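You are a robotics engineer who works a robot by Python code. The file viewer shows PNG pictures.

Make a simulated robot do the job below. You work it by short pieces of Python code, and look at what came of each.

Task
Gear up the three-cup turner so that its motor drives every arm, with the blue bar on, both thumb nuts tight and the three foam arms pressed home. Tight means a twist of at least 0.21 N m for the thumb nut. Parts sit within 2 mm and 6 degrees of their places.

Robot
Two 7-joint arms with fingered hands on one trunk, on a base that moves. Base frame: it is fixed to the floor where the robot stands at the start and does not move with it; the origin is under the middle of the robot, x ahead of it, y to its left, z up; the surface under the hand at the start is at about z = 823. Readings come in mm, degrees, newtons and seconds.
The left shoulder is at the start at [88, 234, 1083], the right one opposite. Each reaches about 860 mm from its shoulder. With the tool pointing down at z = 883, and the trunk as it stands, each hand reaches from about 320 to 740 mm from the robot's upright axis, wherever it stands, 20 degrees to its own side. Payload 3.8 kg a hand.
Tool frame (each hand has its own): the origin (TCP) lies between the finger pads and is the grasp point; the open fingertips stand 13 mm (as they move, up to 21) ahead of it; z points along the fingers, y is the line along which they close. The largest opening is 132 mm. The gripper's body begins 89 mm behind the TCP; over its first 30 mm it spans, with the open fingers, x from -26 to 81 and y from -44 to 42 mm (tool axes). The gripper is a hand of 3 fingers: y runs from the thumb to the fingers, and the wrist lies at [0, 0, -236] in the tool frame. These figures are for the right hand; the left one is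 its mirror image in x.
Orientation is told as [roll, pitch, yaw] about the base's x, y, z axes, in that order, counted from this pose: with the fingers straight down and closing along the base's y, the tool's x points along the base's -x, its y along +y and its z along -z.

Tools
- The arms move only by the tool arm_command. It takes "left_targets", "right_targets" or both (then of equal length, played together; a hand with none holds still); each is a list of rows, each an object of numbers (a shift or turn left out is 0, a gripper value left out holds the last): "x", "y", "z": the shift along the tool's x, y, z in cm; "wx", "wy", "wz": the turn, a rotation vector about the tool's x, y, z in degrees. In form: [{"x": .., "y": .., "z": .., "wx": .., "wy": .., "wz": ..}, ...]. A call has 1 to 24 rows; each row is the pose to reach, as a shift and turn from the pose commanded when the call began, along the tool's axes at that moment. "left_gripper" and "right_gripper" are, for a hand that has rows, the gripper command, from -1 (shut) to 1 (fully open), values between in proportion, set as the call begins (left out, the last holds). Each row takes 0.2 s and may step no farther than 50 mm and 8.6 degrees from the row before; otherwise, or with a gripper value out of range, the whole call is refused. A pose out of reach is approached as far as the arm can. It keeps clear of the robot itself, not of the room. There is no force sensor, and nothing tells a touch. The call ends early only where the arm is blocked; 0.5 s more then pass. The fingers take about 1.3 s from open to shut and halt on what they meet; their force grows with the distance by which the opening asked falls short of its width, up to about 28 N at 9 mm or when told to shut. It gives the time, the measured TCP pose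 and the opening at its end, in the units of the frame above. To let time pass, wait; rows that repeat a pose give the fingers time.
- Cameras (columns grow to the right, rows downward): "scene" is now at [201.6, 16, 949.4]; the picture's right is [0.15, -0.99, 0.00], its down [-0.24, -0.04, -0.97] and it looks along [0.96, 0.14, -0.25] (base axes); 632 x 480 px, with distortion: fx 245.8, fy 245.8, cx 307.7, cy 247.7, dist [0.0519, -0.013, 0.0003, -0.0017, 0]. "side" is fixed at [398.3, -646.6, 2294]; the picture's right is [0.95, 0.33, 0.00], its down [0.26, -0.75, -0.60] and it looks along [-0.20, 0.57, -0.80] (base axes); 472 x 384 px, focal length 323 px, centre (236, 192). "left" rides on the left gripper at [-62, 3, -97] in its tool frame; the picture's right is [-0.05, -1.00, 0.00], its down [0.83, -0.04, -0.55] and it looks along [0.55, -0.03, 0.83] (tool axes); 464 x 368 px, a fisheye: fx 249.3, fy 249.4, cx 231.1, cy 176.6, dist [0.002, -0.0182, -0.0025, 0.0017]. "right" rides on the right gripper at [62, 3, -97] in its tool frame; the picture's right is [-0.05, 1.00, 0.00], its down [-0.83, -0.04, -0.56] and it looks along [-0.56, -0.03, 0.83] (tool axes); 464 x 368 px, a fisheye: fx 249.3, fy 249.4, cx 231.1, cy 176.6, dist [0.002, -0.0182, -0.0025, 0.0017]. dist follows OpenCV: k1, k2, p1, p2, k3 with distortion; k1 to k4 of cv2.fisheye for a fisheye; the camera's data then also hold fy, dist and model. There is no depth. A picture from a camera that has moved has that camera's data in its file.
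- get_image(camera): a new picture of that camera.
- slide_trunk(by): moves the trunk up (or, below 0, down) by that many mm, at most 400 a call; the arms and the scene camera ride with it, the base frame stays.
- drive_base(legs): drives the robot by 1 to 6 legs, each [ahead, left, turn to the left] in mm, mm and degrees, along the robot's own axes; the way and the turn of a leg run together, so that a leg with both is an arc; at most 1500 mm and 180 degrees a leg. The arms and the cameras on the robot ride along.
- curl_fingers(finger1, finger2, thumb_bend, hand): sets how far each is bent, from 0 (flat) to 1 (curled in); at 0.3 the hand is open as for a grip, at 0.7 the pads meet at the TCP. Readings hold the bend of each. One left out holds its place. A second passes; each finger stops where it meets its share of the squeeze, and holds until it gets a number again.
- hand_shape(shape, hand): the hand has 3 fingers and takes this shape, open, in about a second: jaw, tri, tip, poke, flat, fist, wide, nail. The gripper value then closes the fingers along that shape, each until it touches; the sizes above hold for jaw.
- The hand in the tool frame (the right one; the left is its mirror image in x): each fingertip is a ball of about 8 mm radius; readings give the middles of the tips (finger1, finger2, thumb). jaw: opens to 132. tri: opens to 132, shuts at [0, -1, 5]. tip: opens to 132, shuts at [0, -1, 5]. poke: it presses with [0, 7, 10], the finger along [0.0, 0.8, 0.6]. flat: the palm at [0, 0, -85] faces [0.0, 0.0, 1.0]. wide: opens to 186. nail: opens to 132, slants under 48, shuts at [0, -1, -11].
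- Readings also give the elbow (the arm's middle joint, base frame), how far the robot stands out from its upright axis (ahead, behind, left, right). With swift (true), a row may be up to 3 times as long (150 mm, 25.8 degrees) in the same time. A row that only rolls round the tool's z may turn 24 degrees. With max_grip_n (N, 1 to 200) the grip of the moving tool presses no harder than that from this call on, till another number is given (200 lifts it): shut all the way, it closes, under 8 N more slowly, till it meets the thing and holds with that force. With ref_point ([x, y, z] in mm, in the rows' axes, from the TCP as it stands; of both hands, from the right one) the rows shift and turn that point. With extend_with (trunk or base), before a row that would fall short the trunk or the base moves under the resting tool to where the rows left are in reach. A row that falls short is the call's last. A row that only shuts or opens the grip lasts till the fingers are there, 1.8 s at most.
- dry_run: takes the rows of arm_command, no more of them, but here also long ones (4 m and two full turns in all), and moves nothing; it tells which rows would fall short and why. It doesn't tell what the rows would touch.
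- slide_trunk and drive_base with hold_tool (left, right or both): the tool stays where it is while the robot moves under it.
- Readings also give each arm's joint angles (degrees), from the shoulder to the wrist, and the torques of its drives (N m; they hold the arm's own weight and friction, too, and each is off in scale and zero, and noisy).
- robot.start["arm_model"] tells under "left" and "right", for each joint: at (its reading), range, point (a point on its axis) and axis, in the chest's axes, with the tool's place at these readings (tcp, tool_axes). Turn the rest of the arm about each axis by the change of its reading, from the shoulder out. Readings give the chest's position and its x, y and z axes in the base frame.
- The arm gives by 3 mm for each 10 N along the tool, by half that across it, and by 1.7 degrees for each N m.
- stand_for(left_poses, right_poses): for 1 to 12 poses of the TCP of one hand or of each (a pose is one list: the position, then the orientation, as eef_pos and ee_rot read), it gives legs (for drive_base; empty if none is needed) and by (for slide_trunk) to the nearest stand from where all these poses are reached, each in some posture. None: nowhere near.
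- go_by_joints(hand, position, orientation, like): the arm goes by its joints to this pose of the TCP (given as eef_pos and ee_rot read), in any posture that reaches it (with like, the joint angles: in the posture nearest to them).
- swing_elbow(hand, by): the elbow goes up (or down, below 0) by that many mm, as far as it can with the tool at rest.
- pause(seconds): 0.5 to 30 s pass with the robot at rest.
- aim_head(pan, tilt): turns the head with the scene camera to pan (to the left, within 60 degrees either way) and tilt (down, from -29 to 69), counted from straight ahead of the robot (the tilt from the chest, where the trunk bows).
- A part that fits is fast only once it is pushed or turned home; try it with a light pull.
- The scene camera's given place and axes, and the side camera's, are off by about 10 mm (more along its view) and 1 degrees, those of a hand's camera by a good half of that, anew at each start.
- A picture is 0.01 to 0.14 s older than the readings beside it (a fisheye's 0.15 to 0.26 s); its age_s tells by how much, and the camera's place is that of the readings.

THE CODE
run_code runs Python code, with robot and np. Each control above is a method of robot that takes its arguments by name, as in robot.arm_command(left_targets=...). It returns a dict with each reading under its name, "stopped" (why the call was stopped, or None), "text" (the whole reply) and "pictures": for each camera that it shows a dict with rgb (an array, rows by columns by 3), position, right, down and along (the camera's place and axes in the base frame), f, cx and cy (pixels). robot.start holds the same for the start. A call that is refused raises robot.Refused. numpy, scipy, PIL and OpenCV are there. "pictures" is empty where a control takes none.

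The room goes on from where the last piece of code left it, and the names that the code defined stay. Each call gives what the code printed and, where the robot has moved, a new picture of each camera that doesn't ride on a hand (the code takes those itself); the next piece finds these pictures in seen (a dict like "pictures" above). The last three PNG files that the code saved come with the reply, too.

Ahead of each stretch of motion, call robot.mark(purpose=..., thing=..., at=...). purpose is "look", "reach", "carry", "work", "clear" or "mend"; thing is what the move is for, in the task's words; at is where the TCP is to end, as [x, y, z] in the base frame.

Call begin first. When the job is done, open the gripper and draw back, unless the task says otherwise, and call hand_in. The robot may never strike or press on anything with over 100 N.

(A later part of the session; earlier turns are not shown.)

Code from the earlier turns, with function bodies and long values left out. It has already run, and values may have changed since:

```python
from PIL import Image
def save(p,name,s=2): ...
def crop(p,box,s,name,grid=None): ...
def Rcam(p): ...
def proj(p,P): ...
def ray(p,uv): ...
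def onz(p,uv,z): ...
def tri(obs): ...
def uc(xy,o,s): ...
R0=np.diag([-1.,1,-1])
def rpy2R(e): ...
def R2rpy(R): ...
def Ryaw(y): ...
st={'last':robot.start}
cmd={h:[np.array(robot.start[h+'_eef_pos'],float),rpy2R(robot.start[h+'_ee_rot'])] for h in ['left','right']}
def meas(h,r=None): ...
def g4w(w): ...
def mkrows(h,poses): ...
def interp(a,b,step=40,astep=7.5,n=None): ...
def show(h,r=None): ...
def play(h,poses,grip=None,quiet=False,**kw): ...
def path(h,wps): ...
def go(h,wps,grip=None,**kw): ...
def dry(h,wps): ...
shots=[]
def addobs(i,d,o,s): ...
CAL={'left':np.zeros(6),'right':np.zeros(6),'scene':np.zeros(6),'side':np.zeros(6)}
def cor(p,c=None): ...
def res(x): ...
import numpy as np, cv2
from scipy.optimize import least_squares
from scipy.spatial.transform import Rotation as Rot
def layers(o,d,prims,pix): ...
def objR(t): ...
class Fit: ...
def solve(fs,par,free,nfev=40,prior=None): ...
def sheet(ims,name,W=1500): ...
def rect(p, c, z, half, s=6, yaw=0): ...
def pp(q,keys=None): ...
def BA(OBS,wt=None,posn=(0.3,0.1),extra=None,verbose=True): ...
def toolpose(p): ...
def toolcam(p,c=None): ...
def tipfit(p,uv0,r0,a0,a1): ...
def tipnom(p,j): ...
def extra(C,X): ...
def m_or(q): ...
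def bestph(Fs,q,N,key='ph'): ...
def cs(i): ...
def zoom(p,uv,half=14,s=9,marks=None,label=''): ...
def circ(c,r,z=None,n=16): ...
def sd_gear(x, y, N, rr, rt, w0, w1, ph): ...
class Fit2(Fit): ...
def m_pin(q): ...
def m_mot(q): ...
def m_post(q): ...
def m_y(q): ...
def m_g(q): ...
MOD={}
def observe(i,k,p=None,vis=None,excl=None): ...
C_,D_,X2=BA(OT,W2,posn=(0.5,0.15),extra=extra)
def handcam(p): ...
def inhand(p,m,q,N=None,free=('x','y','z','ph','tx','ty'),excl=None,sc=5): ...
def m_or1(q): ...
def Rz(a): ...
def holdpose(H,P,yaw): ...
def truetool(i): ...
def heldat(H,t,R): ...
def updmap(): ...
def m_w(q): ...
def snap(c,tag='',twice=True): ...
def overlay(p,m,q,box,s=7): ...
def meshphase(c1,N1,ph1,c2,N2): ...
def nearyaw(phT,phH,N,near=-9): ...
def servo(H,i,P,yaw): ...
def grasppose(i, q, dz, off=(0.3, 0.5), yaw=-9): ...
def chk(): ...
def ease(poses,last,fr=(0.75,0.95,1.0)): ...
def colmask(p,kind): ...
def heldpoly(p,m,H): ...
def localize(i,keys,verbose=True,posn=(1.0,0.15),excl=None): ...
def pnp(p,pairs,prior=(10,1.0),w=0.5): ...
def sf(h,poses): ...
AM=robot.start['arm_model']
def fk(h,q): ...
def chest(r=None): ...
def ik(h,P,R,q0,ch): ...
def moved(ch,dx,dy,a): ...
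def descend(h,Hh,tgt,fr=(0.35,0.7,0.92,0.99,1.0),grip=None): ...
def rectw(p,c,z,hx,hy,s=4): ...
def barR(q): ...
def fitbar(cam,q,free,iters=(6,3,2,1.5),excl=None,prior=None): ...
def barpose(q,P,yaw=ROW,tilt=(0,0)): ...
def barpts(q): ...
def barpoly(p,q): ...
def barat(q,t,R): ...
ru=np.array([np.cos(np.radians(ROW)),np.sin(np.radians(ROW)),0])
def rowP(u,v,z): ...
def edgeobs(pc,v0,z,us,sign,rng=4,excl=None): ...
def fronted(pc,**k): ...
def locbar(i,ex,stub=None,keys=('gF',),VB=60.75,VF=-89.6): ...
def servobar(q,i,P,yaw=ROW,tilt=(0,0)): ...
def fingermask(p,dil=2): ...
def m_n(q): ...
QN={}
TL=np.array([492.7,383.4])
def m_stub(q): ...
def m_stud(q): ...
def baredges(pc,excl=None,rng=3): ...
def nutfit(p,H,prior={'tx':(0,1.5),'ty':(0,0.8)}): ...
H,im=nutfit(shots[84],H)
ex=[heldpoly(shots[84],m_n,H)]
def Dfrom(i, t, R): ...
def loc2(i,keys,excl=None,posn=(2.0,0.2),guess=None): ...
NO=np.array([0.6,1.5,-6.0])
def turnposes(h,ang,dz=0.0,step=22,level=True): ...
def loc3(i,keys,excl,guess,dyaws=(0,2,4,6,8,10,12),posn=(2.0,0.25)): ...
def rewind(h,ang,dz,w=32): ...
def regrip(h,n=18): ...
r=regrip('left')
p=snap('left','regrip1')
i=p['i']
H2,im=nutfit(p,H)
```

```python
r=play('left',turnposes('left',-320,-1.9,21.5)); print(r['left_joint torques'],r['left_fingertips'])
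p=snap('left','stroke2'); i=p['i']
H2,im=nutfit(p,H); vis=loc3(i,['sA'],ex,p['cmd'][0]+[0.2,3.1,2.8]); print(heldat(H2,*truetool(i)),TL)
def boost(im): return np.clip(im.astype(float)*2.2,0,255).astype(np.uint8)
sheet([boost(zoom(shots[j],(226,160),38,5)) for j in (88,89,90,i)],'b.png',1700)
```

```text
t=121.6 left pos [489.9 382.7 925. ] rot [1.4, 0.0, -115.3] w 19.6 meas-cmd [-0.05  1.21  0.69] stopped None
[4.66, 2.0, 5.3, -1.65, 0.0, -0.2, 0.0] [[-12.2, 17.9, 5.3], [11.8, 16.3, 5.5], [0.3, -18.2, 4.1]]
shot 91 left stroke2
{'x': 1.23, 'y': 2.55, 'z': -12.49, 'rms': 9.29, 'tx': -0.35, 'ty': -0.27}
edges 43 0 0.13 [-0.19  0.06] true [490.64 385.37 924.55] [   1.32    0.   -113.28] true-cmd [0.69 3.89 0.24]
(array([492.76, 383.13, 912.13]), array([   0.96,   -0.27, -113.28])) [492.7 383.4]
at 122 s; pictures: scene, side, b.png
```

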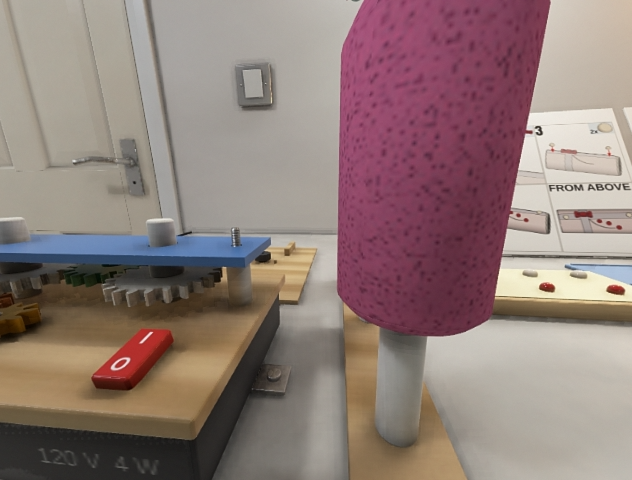

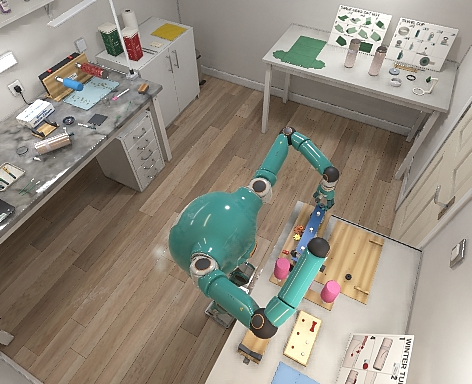

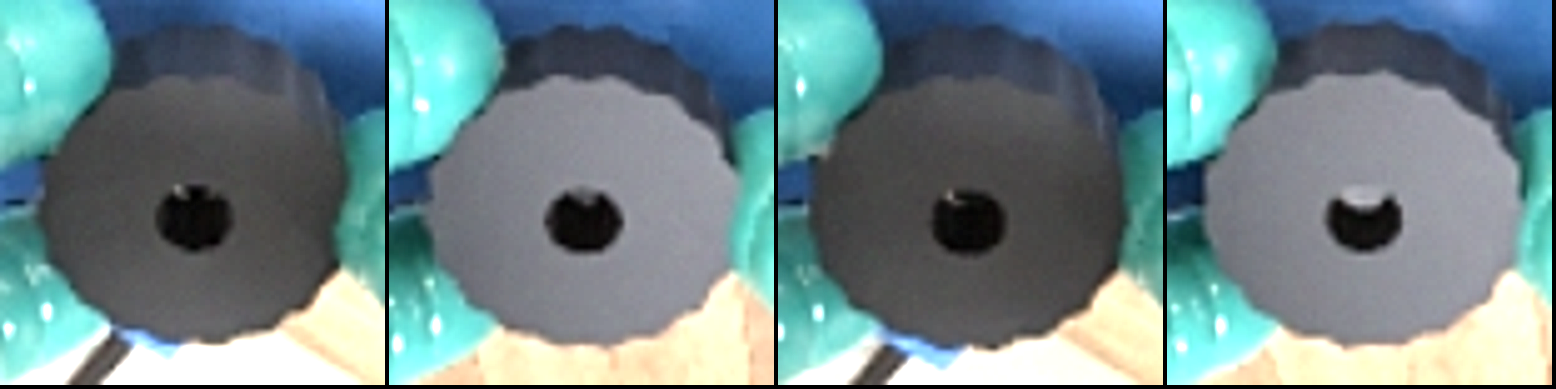

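```python
import inspect
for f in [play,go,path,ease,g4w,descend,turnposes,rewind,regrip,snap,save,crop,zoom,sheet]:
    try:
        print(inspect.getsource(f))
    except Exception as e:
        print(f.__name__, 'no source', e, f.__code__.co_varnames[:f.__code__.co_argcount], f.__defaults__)
print(cmd)
p=snap('left','state')
save(p,'st.png',2)
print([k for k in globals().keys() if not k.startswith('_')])
```

```text
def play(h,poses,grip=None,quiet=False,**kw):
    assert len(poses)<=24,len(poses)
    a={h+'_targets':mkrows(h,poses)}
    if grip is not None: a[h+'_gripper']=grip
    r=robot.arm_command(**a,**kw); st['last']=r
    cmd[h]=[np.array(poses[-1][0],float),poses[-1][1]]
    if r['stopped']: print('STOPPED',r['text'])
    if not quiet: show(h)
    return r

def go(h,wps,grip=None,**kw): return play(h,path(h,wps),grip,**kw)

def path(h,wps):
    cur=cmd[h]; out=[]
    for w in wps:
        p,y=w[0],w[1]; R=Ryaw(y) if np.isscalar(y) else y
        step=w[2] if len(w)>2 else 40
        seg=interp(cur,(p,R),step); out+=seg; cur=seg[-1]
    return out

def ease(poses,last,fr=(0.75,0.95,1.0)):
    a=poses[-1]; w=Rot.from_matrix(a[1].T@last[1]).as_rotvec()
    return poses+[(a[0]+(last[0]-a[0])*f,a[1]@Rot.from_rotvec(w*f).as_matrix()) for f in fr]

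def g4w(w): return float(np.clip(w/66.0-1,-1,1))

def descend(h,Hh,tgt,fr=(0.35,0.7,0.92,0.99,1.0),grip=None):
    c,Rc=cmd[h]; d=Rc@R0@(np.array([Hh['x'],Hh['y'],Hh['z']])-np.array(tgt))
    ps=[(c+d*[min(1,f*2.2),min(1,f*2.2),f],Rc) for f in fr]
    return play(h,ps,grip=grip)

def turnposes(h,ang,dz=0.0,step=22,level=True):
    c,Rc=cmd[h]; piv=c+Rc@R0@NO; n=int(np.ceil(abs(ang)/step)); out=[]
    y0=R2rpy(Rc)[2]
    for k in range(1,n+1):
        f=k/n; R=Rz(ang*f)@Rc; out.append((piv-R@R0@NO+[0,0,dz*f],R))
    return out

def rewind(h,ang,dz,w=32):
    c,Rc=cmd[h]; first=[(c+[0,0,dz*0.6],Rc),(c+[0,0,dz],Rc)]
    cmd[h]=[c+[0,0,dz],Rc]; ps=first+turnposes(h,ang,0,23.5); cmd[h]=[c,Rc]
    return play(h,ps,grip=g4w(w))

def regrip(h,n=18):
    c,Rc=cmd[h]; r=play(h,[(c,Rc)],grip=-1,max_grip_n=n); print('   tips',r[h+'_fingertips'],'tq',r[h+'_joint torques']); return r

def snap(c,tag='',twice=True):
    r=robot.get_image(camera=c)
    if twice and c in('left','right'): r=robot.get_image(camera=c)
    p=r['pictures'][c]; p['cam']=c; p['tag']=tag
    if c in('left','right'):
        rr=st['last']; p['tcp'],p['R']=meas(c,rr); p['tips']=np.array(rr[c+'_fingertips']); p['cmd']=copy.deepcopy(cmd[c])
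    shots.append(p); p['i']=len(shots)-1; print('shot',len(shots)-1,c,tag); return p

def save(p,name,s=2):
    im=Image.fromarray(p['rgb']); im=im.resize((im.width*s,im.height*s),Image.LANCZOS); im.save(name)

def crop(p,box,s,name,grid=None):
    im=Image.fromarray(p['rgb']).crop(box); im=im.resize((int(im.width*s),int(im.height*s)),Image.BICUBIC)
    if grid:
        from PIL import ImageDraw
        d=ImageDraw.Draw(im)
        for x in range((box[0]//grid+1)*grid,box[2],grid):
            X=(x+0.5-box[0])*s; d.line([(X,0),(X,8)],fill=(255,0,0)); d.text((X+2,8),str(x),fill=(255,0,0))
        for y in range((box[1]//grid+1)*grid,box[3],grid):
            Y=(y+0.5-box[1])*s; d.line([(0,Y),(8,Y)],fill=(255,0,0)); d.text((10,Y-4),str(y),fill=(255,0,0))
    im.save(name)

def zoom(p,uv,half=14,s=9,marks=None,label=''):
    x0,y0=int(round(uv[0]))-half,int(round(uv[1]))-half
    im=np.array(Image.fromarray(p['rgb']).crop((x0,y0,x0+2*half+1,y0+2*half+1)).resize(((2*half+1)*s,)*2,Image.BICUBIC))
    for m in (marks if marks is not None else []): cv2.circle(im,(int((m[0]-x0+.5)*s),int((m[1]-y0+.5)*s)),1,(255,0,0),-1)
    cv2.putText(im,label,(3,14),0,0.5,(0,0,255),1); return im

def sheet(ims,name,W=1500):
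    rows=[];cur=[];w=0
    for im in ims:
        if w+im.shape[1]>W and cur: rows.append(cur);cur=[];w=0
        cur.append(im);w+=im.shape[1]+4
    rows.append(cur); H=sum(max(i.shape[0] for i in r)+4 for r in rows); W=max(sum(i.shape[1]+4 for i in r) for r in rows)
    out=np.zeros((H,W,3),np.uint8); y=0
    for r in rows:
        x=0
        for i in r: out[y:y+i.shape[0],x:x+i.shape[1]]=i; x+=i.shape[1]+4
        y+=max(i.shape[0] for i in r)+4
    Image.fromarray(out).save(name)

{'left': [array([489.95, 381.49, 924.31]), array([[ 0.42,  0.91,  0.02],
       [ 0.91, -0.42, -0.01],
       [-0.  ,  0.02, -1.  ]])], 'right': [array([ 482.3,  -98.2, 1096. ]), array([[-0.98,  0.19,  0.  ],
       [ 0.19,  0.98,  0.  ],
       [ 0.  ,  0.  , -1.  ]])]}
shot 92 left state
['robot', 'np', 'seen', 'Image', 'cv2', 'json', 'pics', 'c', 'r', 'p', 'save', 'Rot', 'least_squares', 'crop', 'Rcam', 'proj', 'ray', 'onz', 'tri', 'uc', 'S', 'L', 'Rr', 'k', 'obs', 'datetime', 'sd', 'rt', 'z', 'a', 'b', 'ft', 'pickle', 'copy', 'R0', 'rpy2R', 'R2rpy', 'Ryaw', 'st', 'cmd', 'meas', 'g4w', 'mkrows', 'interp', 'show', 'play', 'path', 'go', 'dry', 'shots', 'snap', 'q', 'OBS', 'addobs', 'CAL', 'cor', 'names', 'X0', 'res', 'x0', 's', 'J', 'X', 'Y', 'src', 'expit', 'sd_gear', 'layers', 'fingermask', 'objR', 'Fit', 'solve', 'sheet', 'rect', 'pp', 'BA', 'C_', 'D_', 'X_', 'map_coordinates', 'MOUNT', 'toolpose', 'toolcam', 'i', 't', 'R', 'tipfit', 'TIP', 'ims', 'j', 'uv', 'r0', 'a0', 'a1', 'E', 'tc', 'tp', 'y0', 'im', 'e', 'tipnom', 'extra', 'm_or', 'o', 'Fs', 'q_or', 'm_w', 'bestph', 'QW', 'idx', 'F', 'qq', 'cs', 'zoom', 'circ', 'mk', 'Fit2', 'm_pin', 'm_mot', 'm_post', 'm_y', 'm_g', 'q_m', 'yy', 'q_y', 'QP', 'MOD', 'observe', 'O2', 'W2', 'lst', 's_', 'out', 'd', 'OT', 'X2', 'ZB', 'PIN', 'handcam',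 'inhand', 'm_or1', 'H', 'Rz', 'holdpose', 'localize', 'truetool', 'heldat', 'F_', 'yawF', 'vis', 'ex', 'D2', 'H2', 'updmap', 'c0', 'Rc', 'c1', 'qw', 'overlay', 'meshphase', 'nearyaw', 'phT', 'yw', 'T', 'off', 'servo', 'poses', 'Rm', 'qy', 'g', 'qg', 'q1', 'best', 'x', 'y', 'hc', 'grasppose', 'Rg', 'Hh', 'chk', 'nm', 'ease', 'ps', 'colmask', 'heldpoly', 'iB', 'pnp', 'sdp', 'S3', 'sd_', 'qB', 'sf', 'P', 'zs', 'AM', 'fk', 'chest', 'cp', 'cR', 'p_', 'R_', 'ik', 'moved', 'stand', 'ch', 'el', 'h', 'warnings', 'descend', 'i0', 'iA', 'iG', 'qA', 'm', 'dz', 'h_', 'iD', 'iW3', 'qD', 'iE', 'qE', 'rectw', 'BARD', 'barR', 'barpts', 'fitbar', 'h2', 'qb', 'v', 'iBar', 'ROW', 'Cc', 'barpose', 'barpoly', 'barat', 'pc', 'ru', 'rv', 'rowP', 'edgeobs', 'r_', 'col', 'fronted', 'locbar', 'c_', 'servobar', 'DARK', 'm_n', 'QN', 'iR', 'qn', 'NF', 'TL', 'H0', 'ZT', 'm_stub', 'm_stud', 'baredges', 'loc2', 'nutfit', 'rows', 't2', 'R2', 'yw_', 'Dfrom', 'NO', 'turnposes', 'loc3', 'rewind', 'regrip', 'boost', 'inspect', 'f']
at 122 s; pictures: st.png
```

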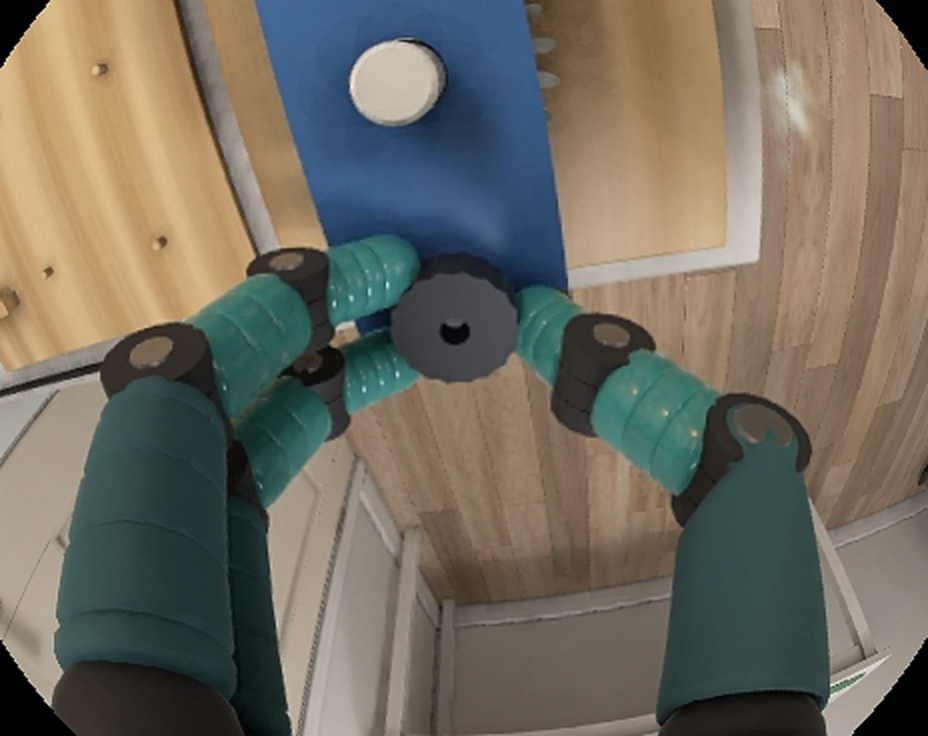

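```python
robot.mark(purpose="work", thing="thumb nut", at=[490,381.5,924.5])
rewind('left',320,1.8)
regrip('left',18)
print(cmd['left'][0],R2rpy(cmd['left'][1]))
r=play('left',turnposes('left',-215,-1.0,21.5)); print(r['left_joint torques'],r['left_fingertips'],r['left_joint angles'])
if abs(r['left_joint torques'][6])<0.15:
    r=play('left',turnposes('left',-105,-0.5,21.5)); print(r['left_joint torques'],r['left_fingertips'],r['left_joint angles'])
p=snap('left','stroke3')
q,v=nutfit(p,{**H,'z':-13})
save(p,'st.png',2)
```

```text
t=125.3 left pos [492.9 382.4 926.7] rot [1.2, -0.1, -154.6] w 31.2 meas-cmd [1.87 0.42 0.59] stopped None
t=126.5 left pos [492.8 382.4 926.2] rot [1.2, 0.0, -155.0] w 19.3 meas-cmd [1.77 0.42 0.09] stopped None
   tips [[-11.4, 17.7, 5.0], [12.3, 17.5, 5.2], [-0.5, -17.9, 3.6]] tq [4.81, 3.98, 5.24, -2.29, 0.04, -0.12, 0.01]
[491.03 381.98 926.11] [   1.32   -0.06 -155.1 ]
t=128.9 left pos [490.4 379.3 925.5] rot [1.5, 0.0, -10.1] w 19.4 meas-cmd [0.11 0.56 0.39] stopped None
[4.73, 3.58, 5.0, -2.78, -0.59, 0.06, -0.03] [[-11.4, 17.7, 5.0], [12.3, 17.5, 5.2], [-0.5, -17.9, 3.6]] [114.7, 120.3, -83.1, 127.5, -74.4, 87.0, -56.7]
t=130.3 left pos [491.  383.5 924.8] rot [1.5, -0.1, -114.9] w 19.4 meas-cmd [1.05 2.01 0.19] stopped None
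[4.3, 1.72, 5.32, -1.55, 0.04, -0.21, -0.03] [[-11.4, 17.7, 5.0], [12.3, 17.5, 5.2], [-0.5, -17.9, 3.6]] [120.1, 122.1, -89.0, 127.4, -74.6, 85.8, -163.5]
shot 93 left stroke3
{'x': 1.25, 'y': 2.17, 'z': -13.23, 'rms': 13.41, 'tx': -1.21, 'ty': -0.01}
at 130 s; pictures: scene, side, st.png
```

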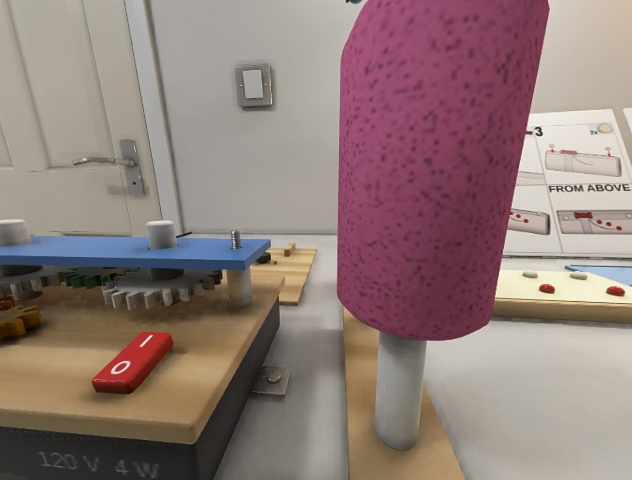

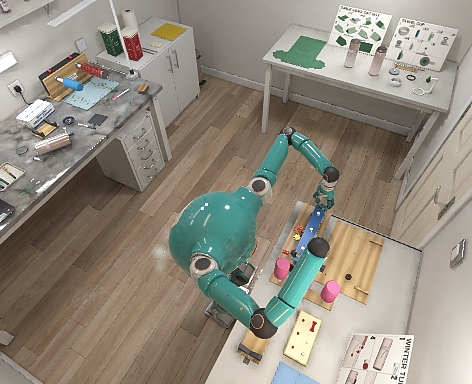

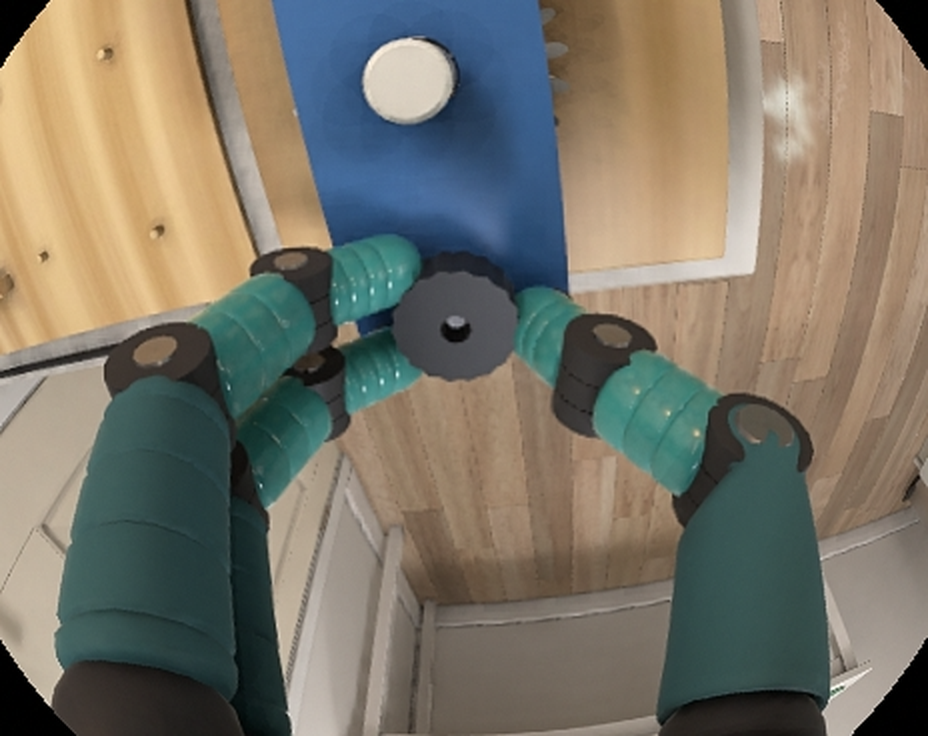

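```python
for i in (92,93):
    p=shots[i]; q,v=nutfit(p,{**H,'z':-13})
    vis=loc3(i,['sA'],ex,p['cmd'][0]+[1.5,2.5,0.5],dyaws=(-2,-1,0,1,2))
    t,R=truetool(i); print('nut',t+R@R0@np.array([q['x'],q['y'],q['z']]))
ims=[boost(zoom(shots[i],(227,163),14,14)) for i in (91,92,93)]
sheet(ims,'z.png')
```

```text
{'x': 1.15, 'y': 2.52, 'z': -12.59, 'rms': 9.7, 'tx': -0.42, 'ty': -0.18}
edges 43 0 0.14 [-0.18  0.06] true [490.67 385.37 924.31] [   1.32   -0.01 -113.25] true-cmd [ 0.72  3.88 -0.01]
nut [492.8  383.2  911.78]
{'x': 1.25, 'y': 2.17, 'z': -13.23, 'rms': 13.41, 'tx': -1.21, 'ty': -0.01}
edges 43 0 0.11 [-0.13  0.04] true [490.82 385.14 924.67] [   1.44   -0.16 -110.92] true-cmd [0.88 3.66 0.06]
nut [492.7  383.05 911.5 ]
at 130 s; pictures: z.png
```

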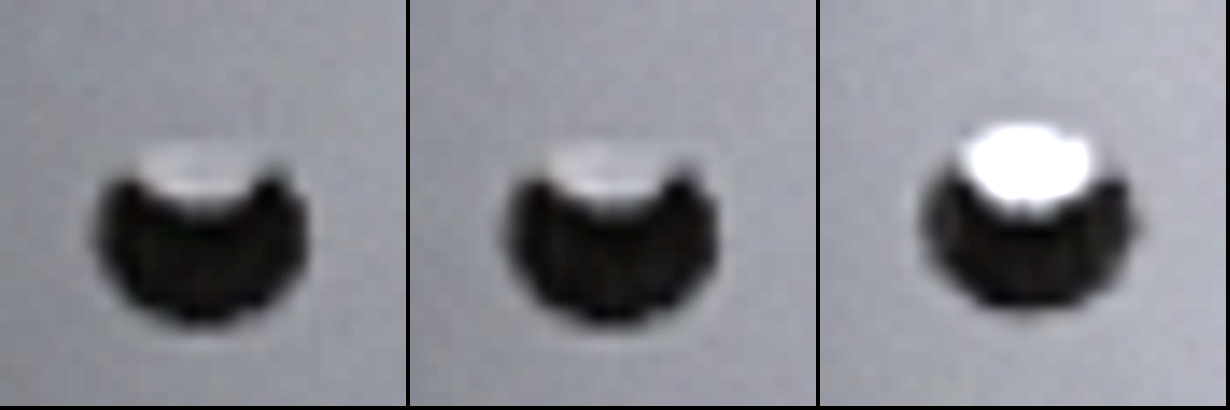

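```python
rewind('left',320,1.2)
regrip('left',18)
print(cmd['left'][0],R2rpy(cmd['left'][1]))
r=play('left',turnposes('left',-215,-0.6,21.5)); print(r['left_joint torques'],r['left_fingertips'],r['left_joint angles'])
if abs(r['left_joint torques'][6])<0.15:
    r=play('left',turnposes('left',-105,-0.3,21.5)); print(r['left_joint torques'],r['left_fingertips'],r['left_joint angles'])
p=snap('left','stroke4')
q,v=nutfit(p,{**H,'z':-13})
save(p,'st.png',2)
ims=[boost(zoom(shots[i],(227,163),14,14)) for i in (92,93,p['i'])]
sheet(ims,'z.png')
```

```text
t=134.8 left pos [491.5 383.6 926.3] rot [1.4, 0.0, -154.6] w 32.5 meas-cmd [0.47 1.62 0.49] stopped None
t=135.9 left pos [491.5 383.1 926. ] rot [1.4, -0.1, -154.9] w 20.2 meas-cmd [0.47 1.12 0.19] stopped None
   tips [[-12.3, 16.5, 4.9], [11.7, 18.1, 5.8], [-0.2, -19.2, 4.0]] tq [4.09, 4.76, 4.87, -2.21, -0.26, 0.09, 0.03]
[491.03 381.98 925.81] [   1.32   -0.06 -155.1 ]
t=138.4 left pos [491.8 379.7 926.1] rot [1.4, -0.2, -10.0] w 19.5 meas-cmd [1.51 0.96 0.89] stopped None
[4.23, 2.75, 4.67, -1.41, 0.15, 0.34, 0.05] [[-12.0, 16.6, 6.3], [12.1, 16.1, 5.3], [-0.2, -19.2, 4.0]] [114.9, 120.5, -82.9, 127.5, -74.2, 87.1, -56.7]
t=140.1 left pos [490.1 381.2 924.9] rot [1.4, 0.0, -115.1] w 19.6 meas-cmd [ 0.15 -0.29 -0.01] stopped None
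[4.01, 2.58, 4.59, -2.52, -0.4, 0.33, -0.04] [[-12.1, 17.0, 4.9], [12.1, 16.1, 5.3], [-0.1, -18.6, 2.2]] [118.8, 121.9, -88.3, 127.5, -74.7, 85.3, -163.5]
shot 94 left stroke4
{'x': 0.23, 'y': 1.76, 'z': -14.1, 'rms': 12.56, 'tx': -0.96, 'ty': -0.04}
at 140 s; pictures: scene, side, st.png, z.png
```

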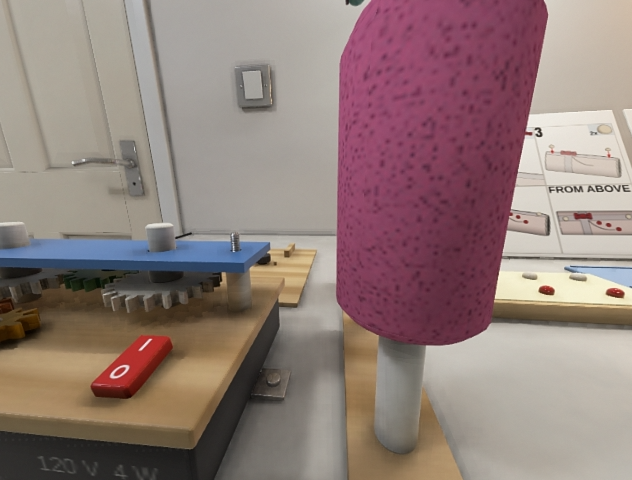

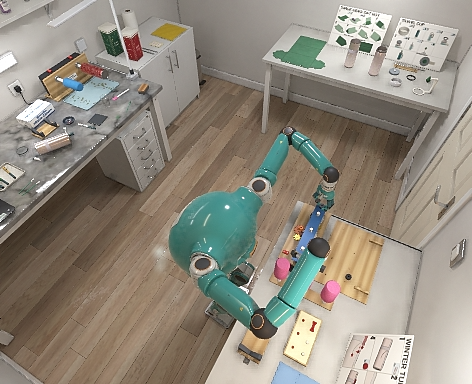

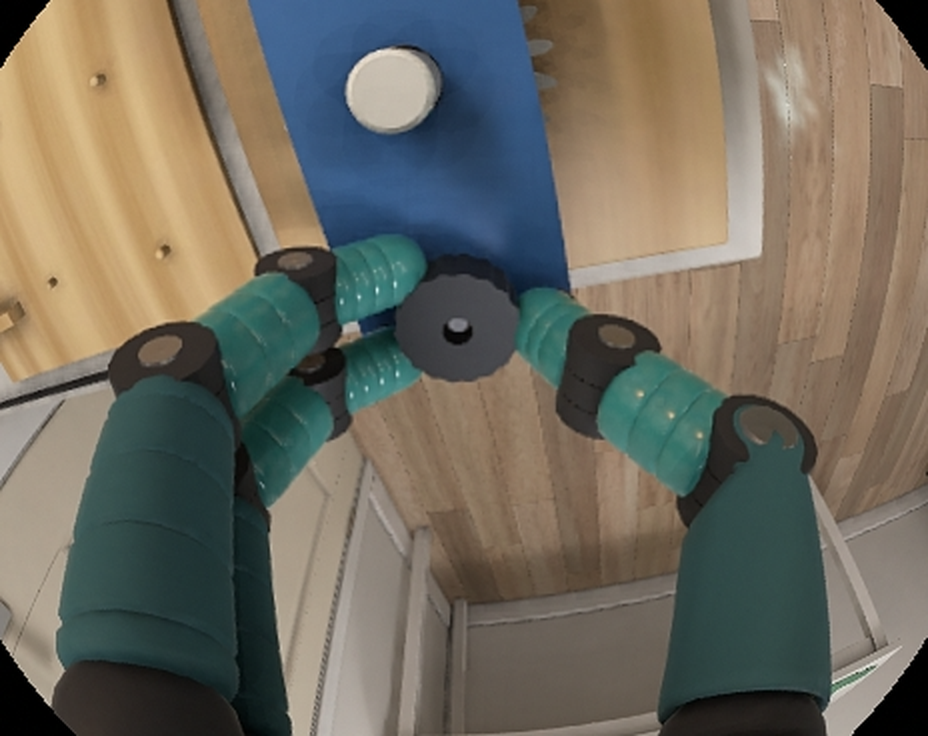

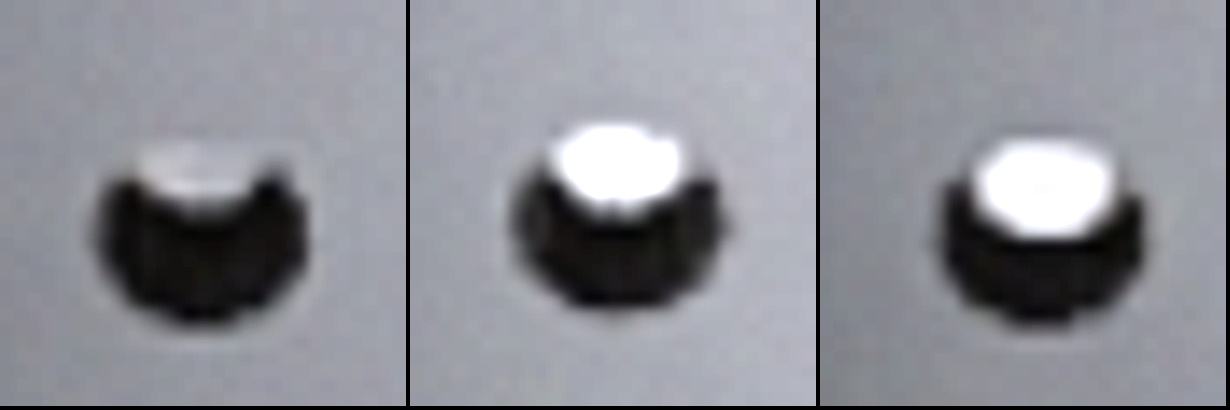

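```python
rewind('left',320,0.9)
regrip('left',18)
print(cmd['left'][0],R2rpy(cmd['left'][1]))
r=play('left',turnposes('left',-215,-0.4,21.5)); print(r['left_joint torques'],r['left_fingertips'],r['left_joint angles'])
if abs(r['left_joint torques'][6])<0.15:
    r=play('left',turnposes('left',-105,-0.2,21.5)); print(r['left_joint torques'],r['left_fingertips'],r['left_joint angles'])
p=snap('left','stroke5')
q,v=nutfit(p,{**H,'z':-13})
save(p,'st.png',2)
ims=[boost(zoom(shots[i],(227,163),14,14)) for i in (93,94,p['i'])]
sheet(ims,'z.png')
```

```text
t=144.6 left pos [491.8 382.2 927.4] rot [1.2, 0.1, -154.8] w 32.7 meas-cmd [0.77 0.22 1.59] stopped None
t=145.9 left pos [491.8 381.6 927.3] rot [1.1, 0.0, -155.0] w 20.9 meas-cmd [ 0.77 -0.38  1.49] stopped None
   tips [[-12.4, 16.8, 4.8], [12.0, 17.0, 5.5], [-0.3, -18.6, 3.3]] tq [4.58, 3.79, 5.22, -2.03, 0.12, 0.11, 0.03]
[491.03 381.98 925.81] [   1.32   -0.06 -155.1 ]
t=148.8 left pos [492.  379.8 925.4] rot [1.3, -0.1, -9.7] w 20.0 meas-cmd [ 1.71  1.06 -0.01] stopped None
[5.62, 3.18, 5.47, -2.23, -0.15, 0.17, -0.01] [[-12.4, 16.8, 4.8], [12.0, 15.9, 4.8], [-0.4, -18.1, 4.0]] [115.1, 120.2, -83.7, 127.3, -74.3, 87.0, -56.5]
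t=150.3 left pos [493.  387.9 926.7] rot [1.2, 0.5, -114.4] w 16.9 meas-cmd [3.05 6.41 1.49] stopped None
[5.4, -1.38, 6.05, 1.77, 3.13, -1.21, -0.31] [[-11.9, 22.0, 5.9], [11.7, 5.9, 2.6], [0.1, -15.0, 2.7]] [117.4, 122.5, -85.7, 127.0, -74.3, 86.2, -163.7]
shot 95 left stroke5
{'x': 4.45, 'y': 1.05, 'z': -3.64, 'rms': 20.93, 'tx': 0.03, 'ty': -0.0}
at 150 s; pictures: scene, side, st.png, z.png
```

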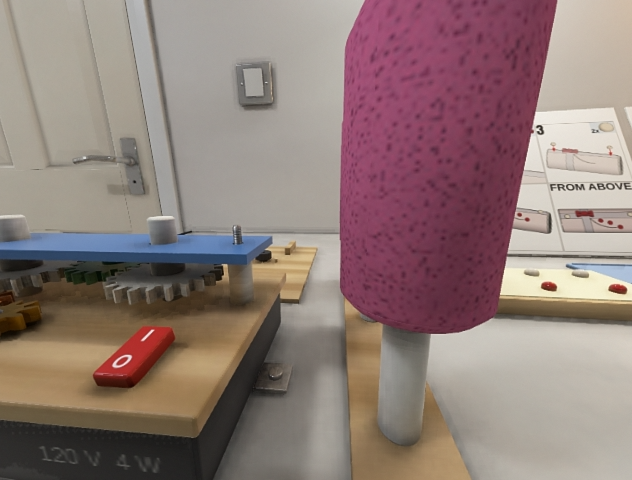

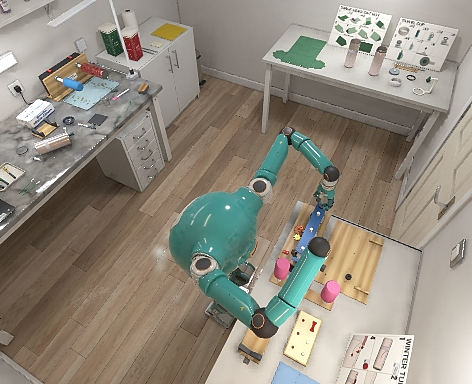

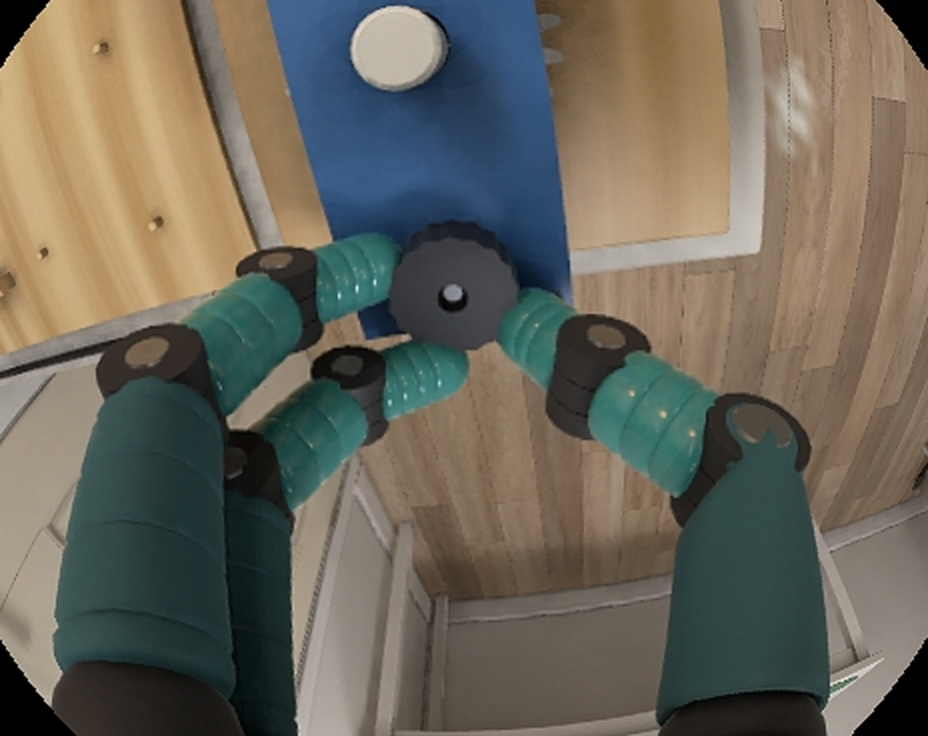

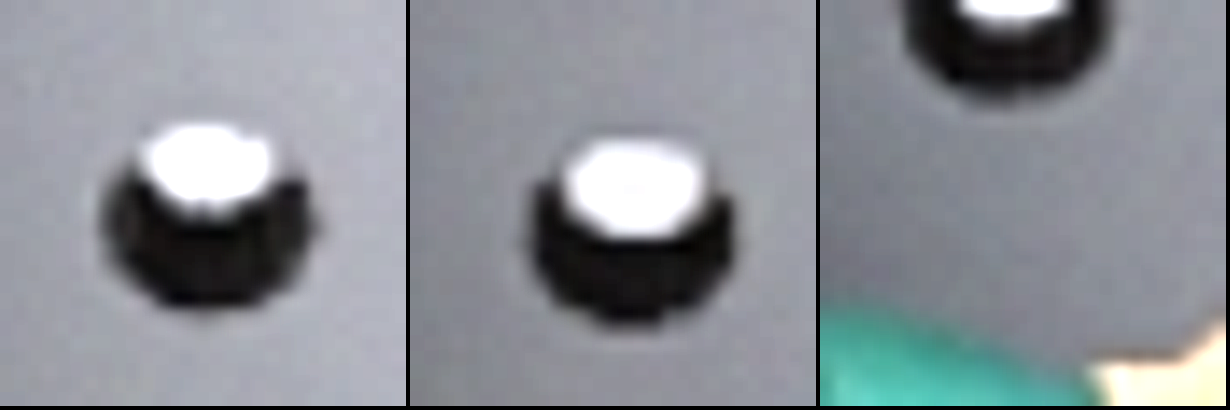

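```python
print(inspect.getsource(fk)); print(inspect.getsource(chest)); 
r=robot.get_image(camera='left'); print(r['text']); 
print(st['last']['text'])
print(AM['left'] if 'left' in AM else AM)
```

```text
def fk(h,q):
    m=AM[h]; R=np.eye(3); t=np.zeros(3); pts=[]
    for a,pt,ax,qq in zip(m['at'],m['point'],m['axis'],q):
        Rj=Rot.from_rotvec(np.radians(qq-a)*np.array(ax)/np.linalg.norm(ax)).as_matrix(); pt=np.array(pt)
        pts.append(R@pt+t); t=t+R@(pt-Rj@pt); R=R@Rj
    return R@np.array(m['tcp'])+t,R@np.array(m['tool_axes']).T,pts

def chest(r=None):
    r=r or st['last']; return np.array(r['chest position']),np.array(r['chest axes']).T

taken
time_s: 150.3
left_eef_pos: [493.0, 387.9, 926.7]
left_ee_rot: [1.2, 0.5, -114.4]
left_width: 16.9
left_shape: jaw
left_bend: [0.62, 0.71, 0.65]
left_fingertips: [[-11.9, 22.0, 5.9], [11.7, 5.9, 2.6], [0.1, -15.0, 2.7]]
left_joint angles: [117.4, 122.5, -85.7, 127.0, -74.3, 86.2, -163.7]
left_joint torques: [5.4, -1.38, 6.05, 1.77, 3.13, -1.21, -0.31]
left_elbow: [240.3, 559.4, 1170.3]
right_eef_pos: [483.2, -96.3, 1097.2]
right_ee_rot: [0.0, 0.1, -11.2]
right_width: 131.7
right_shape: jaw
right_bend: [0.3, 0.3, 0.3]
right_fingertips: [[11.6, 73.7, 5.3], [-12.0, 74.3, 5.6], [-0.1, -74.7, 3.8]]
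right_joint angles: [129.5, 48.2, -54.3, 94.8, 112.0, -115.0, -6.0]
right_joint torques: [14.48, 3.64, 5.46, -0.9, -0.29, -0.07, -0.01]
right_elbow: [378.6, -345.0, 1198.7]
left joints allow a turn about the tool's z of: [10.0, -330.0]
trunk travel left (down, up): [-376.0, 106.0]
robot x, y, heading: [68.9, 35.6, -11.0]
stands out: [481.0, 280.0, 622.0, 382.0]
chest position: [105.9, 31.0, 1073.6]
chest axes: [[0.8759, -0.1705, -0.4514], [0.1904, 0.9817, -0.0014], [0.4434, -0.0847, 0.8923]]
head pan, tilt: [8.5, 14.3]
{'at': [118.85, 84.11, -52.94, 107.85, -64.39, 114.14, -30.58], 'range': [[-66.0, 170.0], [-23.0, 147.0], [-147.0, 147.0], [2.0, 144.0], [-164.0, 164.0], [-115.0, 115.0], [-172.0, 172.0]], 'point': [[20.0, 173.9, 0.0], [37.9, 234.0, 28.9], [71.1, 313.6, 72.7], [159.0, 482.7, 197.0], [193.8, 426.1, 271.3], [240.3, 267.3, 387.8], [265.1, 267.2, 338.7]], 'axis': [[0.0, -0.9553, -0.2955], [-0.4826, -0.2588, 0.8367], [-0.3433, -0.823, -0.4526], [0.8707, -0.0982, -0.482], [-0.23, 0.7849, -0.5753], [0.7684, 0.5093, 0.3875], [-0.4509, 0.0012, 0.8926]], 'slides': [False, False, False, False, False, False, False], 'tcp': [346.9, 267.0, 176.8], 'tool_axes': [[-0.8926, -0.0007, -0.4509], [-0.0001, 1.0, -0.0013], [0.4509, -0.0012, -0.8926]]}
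at 150 s; pictures: none, as the robot has not moved
```

```python
def jac(h,r=None):
    r=r or st['last']; q=r[h+'_joint angles']; cp,cR=chest(r)
    p0,R0_,_=fk(h,q); J=np.zeros((6,7))
    for j in range(7):
        q2=np.array(q,float); q2[j]+=0.01
        p1,R1,_=fk(h,q2)
        J[:3,j]=cR@(p1-p0)/1000/np.radians(0.01); J[3:,j]=cR@Rot.from_matrix(R1@R0_.T).as_rotvec()/np.radians(0.01)
    return J
def wrench(h,base,r=None,about=None):
    r=r or st['last']; J=jac(h,r); d=np.array(r[h+'_joint torques'])-np.array(base)
    sg=np.array([0.6,0.7,0.4,0.5,0.25,0.25,0.04])
    A=J.T/sg[:,None]; pr=np.diag([1/60,1/60,1/60,1/0.3,1/0.3,1/2.])
    w=np.linalg.lstsq(np.vstack([A,pr]),np.r_[d/sg,np.zeros(6)],rcond=None)[0]
    out='F %s M %s'%(np.round(w[:3],1),np.round(w[3:],2))
    if about is not None:
        out+=' Mz about %.2f'%(w[5]+np.cross(-np.array(about)/1000,w[:3])[2])
    print(out); return w
base=np.mean([[4.01, 2.58, 4.59, -2.52, -0.4, 0.33, -0.04],[4.3, 1.72, 5.32, -1.55, 0.04, -0.21, -0.03],[4.66, 2.0, 5.3, -1.65, 0.0, -0.2, 0.0]],0)
p=shots[95]
q,v=nutfit(p,{**H,'x':-7,'y':2.5,'z':-16}); Image.fromarray(v).save('v.png')
off=cmd['left'][1]@R0@np.array([q['x'],q['y'],q['z']]); print(off)
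wrench('left',base,about=off)
vis=loc3(95,['sA'],ex,p['cmd'][0]+[3,9,1.5],dyaws=(-2,-1,0,1,2))
t,R=truetool(95); print('nut',t+R@R0@np.array([q['x'],q['y'],q['z']]))
```

```text
{'x': -7.51, 'y': 4.01, 'z': -15.23, 'rms': 23.57, 'tx': 0.02, 'ty': 0.01}
[  7.13   4.94 -15.14]
F [ -4.8 -13.3   2.2] M [-0.05  0.07 -0.29] Mz about -0.22
edges 48 0 0.1 [0.04 0.01] true [492.67 391.65 925.75] [   1.35    0.5  -112.59] true-cmd [ 2.73 10.16  0.53]
nut [499.64 397.03 910.68]
at 150 s; pictures: v.png
```

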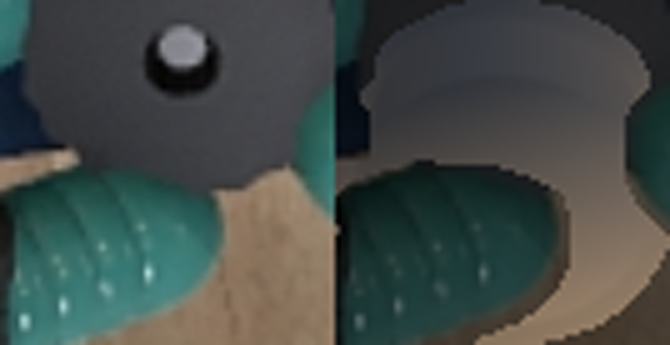

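```python
h='left'
c,Rc=cmd[h]
play(h,[(c,Rc)],grip=g4w(34),quiet=True)
r=play(h,turnposes(h,70,0.6,23.5)); b0=r['left_joint torques']; print(b0)
c,Rc=cmd[h]
r=play(h,[(c,Rc)],grip=g4w(10),max_grip_n=200); b1=r['left_joint torques']; print(b1,r['left_fingertips'])
pa=snap('left','tight0')
r=play(h,turnposes(h,-22,0,8)); print(r['left_joint torques'],r['left_fingertips'])
wrench('left',np.mean([b0,b1],0))
p=snap('left','tight1')
sheet([np.array(Image.fromarray(x['rgb']).crop((130,80,330,240)).resize((700,560),Image.BICUBIC)) for x in (pa,p)],'z.png')
```

```text
t=153.5 left pos [489.4 379.7 926.7] rot [1.4, 0.3, -44.9] w 34.1 meas-cmd [-0.18  0.18  0.89] stopped None
[4.36, 2.74, 5.0, -2.25, -0.14, -0.14, 0.05]
t=154.6 left pos [489.1 381.1 924.8] rot [1.3, 0.2, -45.1] w 22.0 meas-cmd [-0.48  1.58 -1.01] stopped None
[5.64, 3.22, 6.02, -2.87, -0.61, -0.24, 0.03] [[-12.2, 16.3, 3.9], [12.2, 15.7, 4.1], [0.7, -17.2, 2.7]]
shot 96 left tight0
t=155.6 left pos [490.  380.6 926.3] rot [1.6, 0.2, -66.5] w 21.1 meas-cmd [0.57 0.44 0.49] stopped None
[5.55, 1.87, 6.36, -1.91, -0.34, -0.34, -0.34] [[-12.3, 17.6, 4.5], [12.3, 15.2, 4.8], [0.7, -17.2, 2.7]]
F [ 0.2 -1.6  1.7] M [ 0.15 -0.   -0.38]
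shot 97 left tight1
at 156 s; pictures: scene, side, z.png
```

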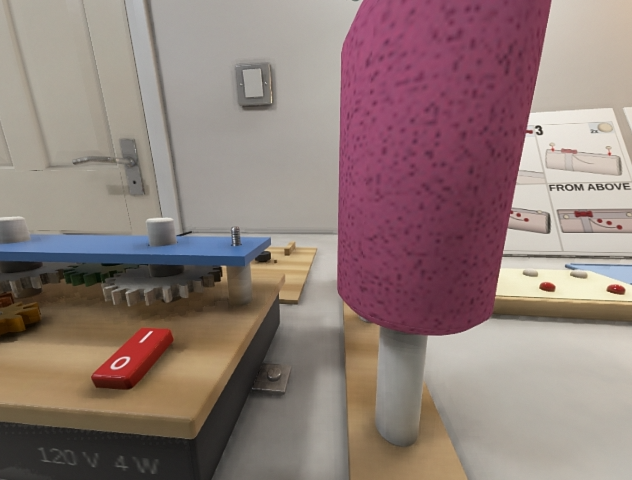

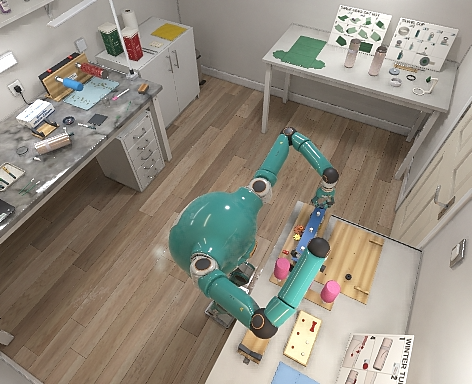

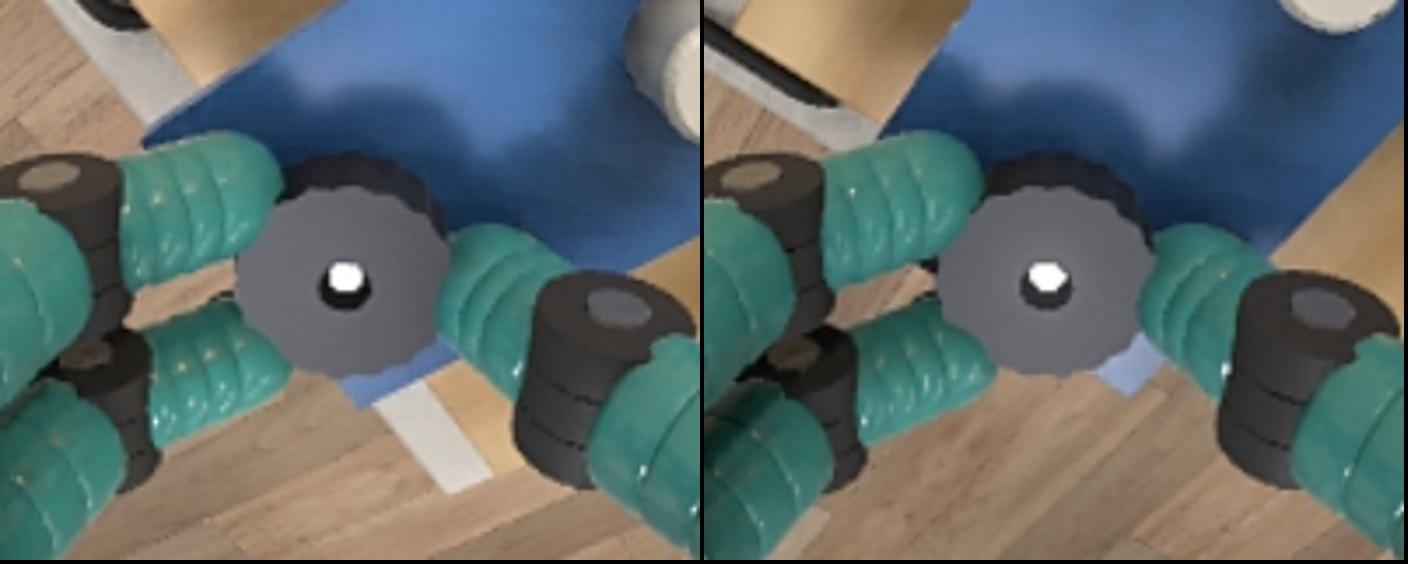

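```python
pr=snap('right','foam'); save(pr,'r.png',2)
psn=snap('scene','foam'); save(psn,'s.png',2)
print(CAL, QN)
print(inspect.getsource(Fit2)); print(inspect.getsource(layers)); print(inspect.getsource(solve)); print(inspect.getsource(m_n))
```

```text
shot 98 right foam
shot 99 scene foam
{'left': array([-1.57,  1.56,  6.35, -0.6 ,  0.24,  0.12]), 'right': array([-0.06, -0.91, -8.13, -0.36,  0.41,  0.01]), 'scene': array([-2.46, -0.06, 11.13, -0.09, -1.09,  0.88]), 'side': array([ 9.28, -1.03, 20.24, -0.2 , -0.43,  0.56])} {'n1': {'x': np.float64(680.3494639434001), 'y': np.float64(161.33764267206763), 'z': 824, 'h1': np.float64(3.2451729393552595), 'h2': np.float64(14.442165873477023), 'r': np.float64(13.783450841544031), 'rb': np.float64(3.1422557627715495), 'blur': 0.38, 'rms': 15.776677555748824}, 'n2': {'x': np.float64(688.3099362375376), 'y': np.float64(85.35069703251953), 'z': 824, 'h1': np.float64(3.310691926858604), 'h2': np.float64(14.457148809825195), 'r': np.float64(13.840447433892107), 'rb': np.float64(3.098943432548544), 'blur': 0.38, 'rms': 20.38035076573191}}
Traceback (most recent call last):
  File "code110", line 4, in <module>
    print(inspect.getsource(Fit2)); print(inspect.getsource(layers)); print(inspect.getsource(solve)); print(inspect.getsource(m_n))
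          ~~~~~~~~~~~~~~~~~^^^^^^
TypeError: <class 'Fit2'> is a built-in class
at 156 s; pictures: r.png, s.png
```

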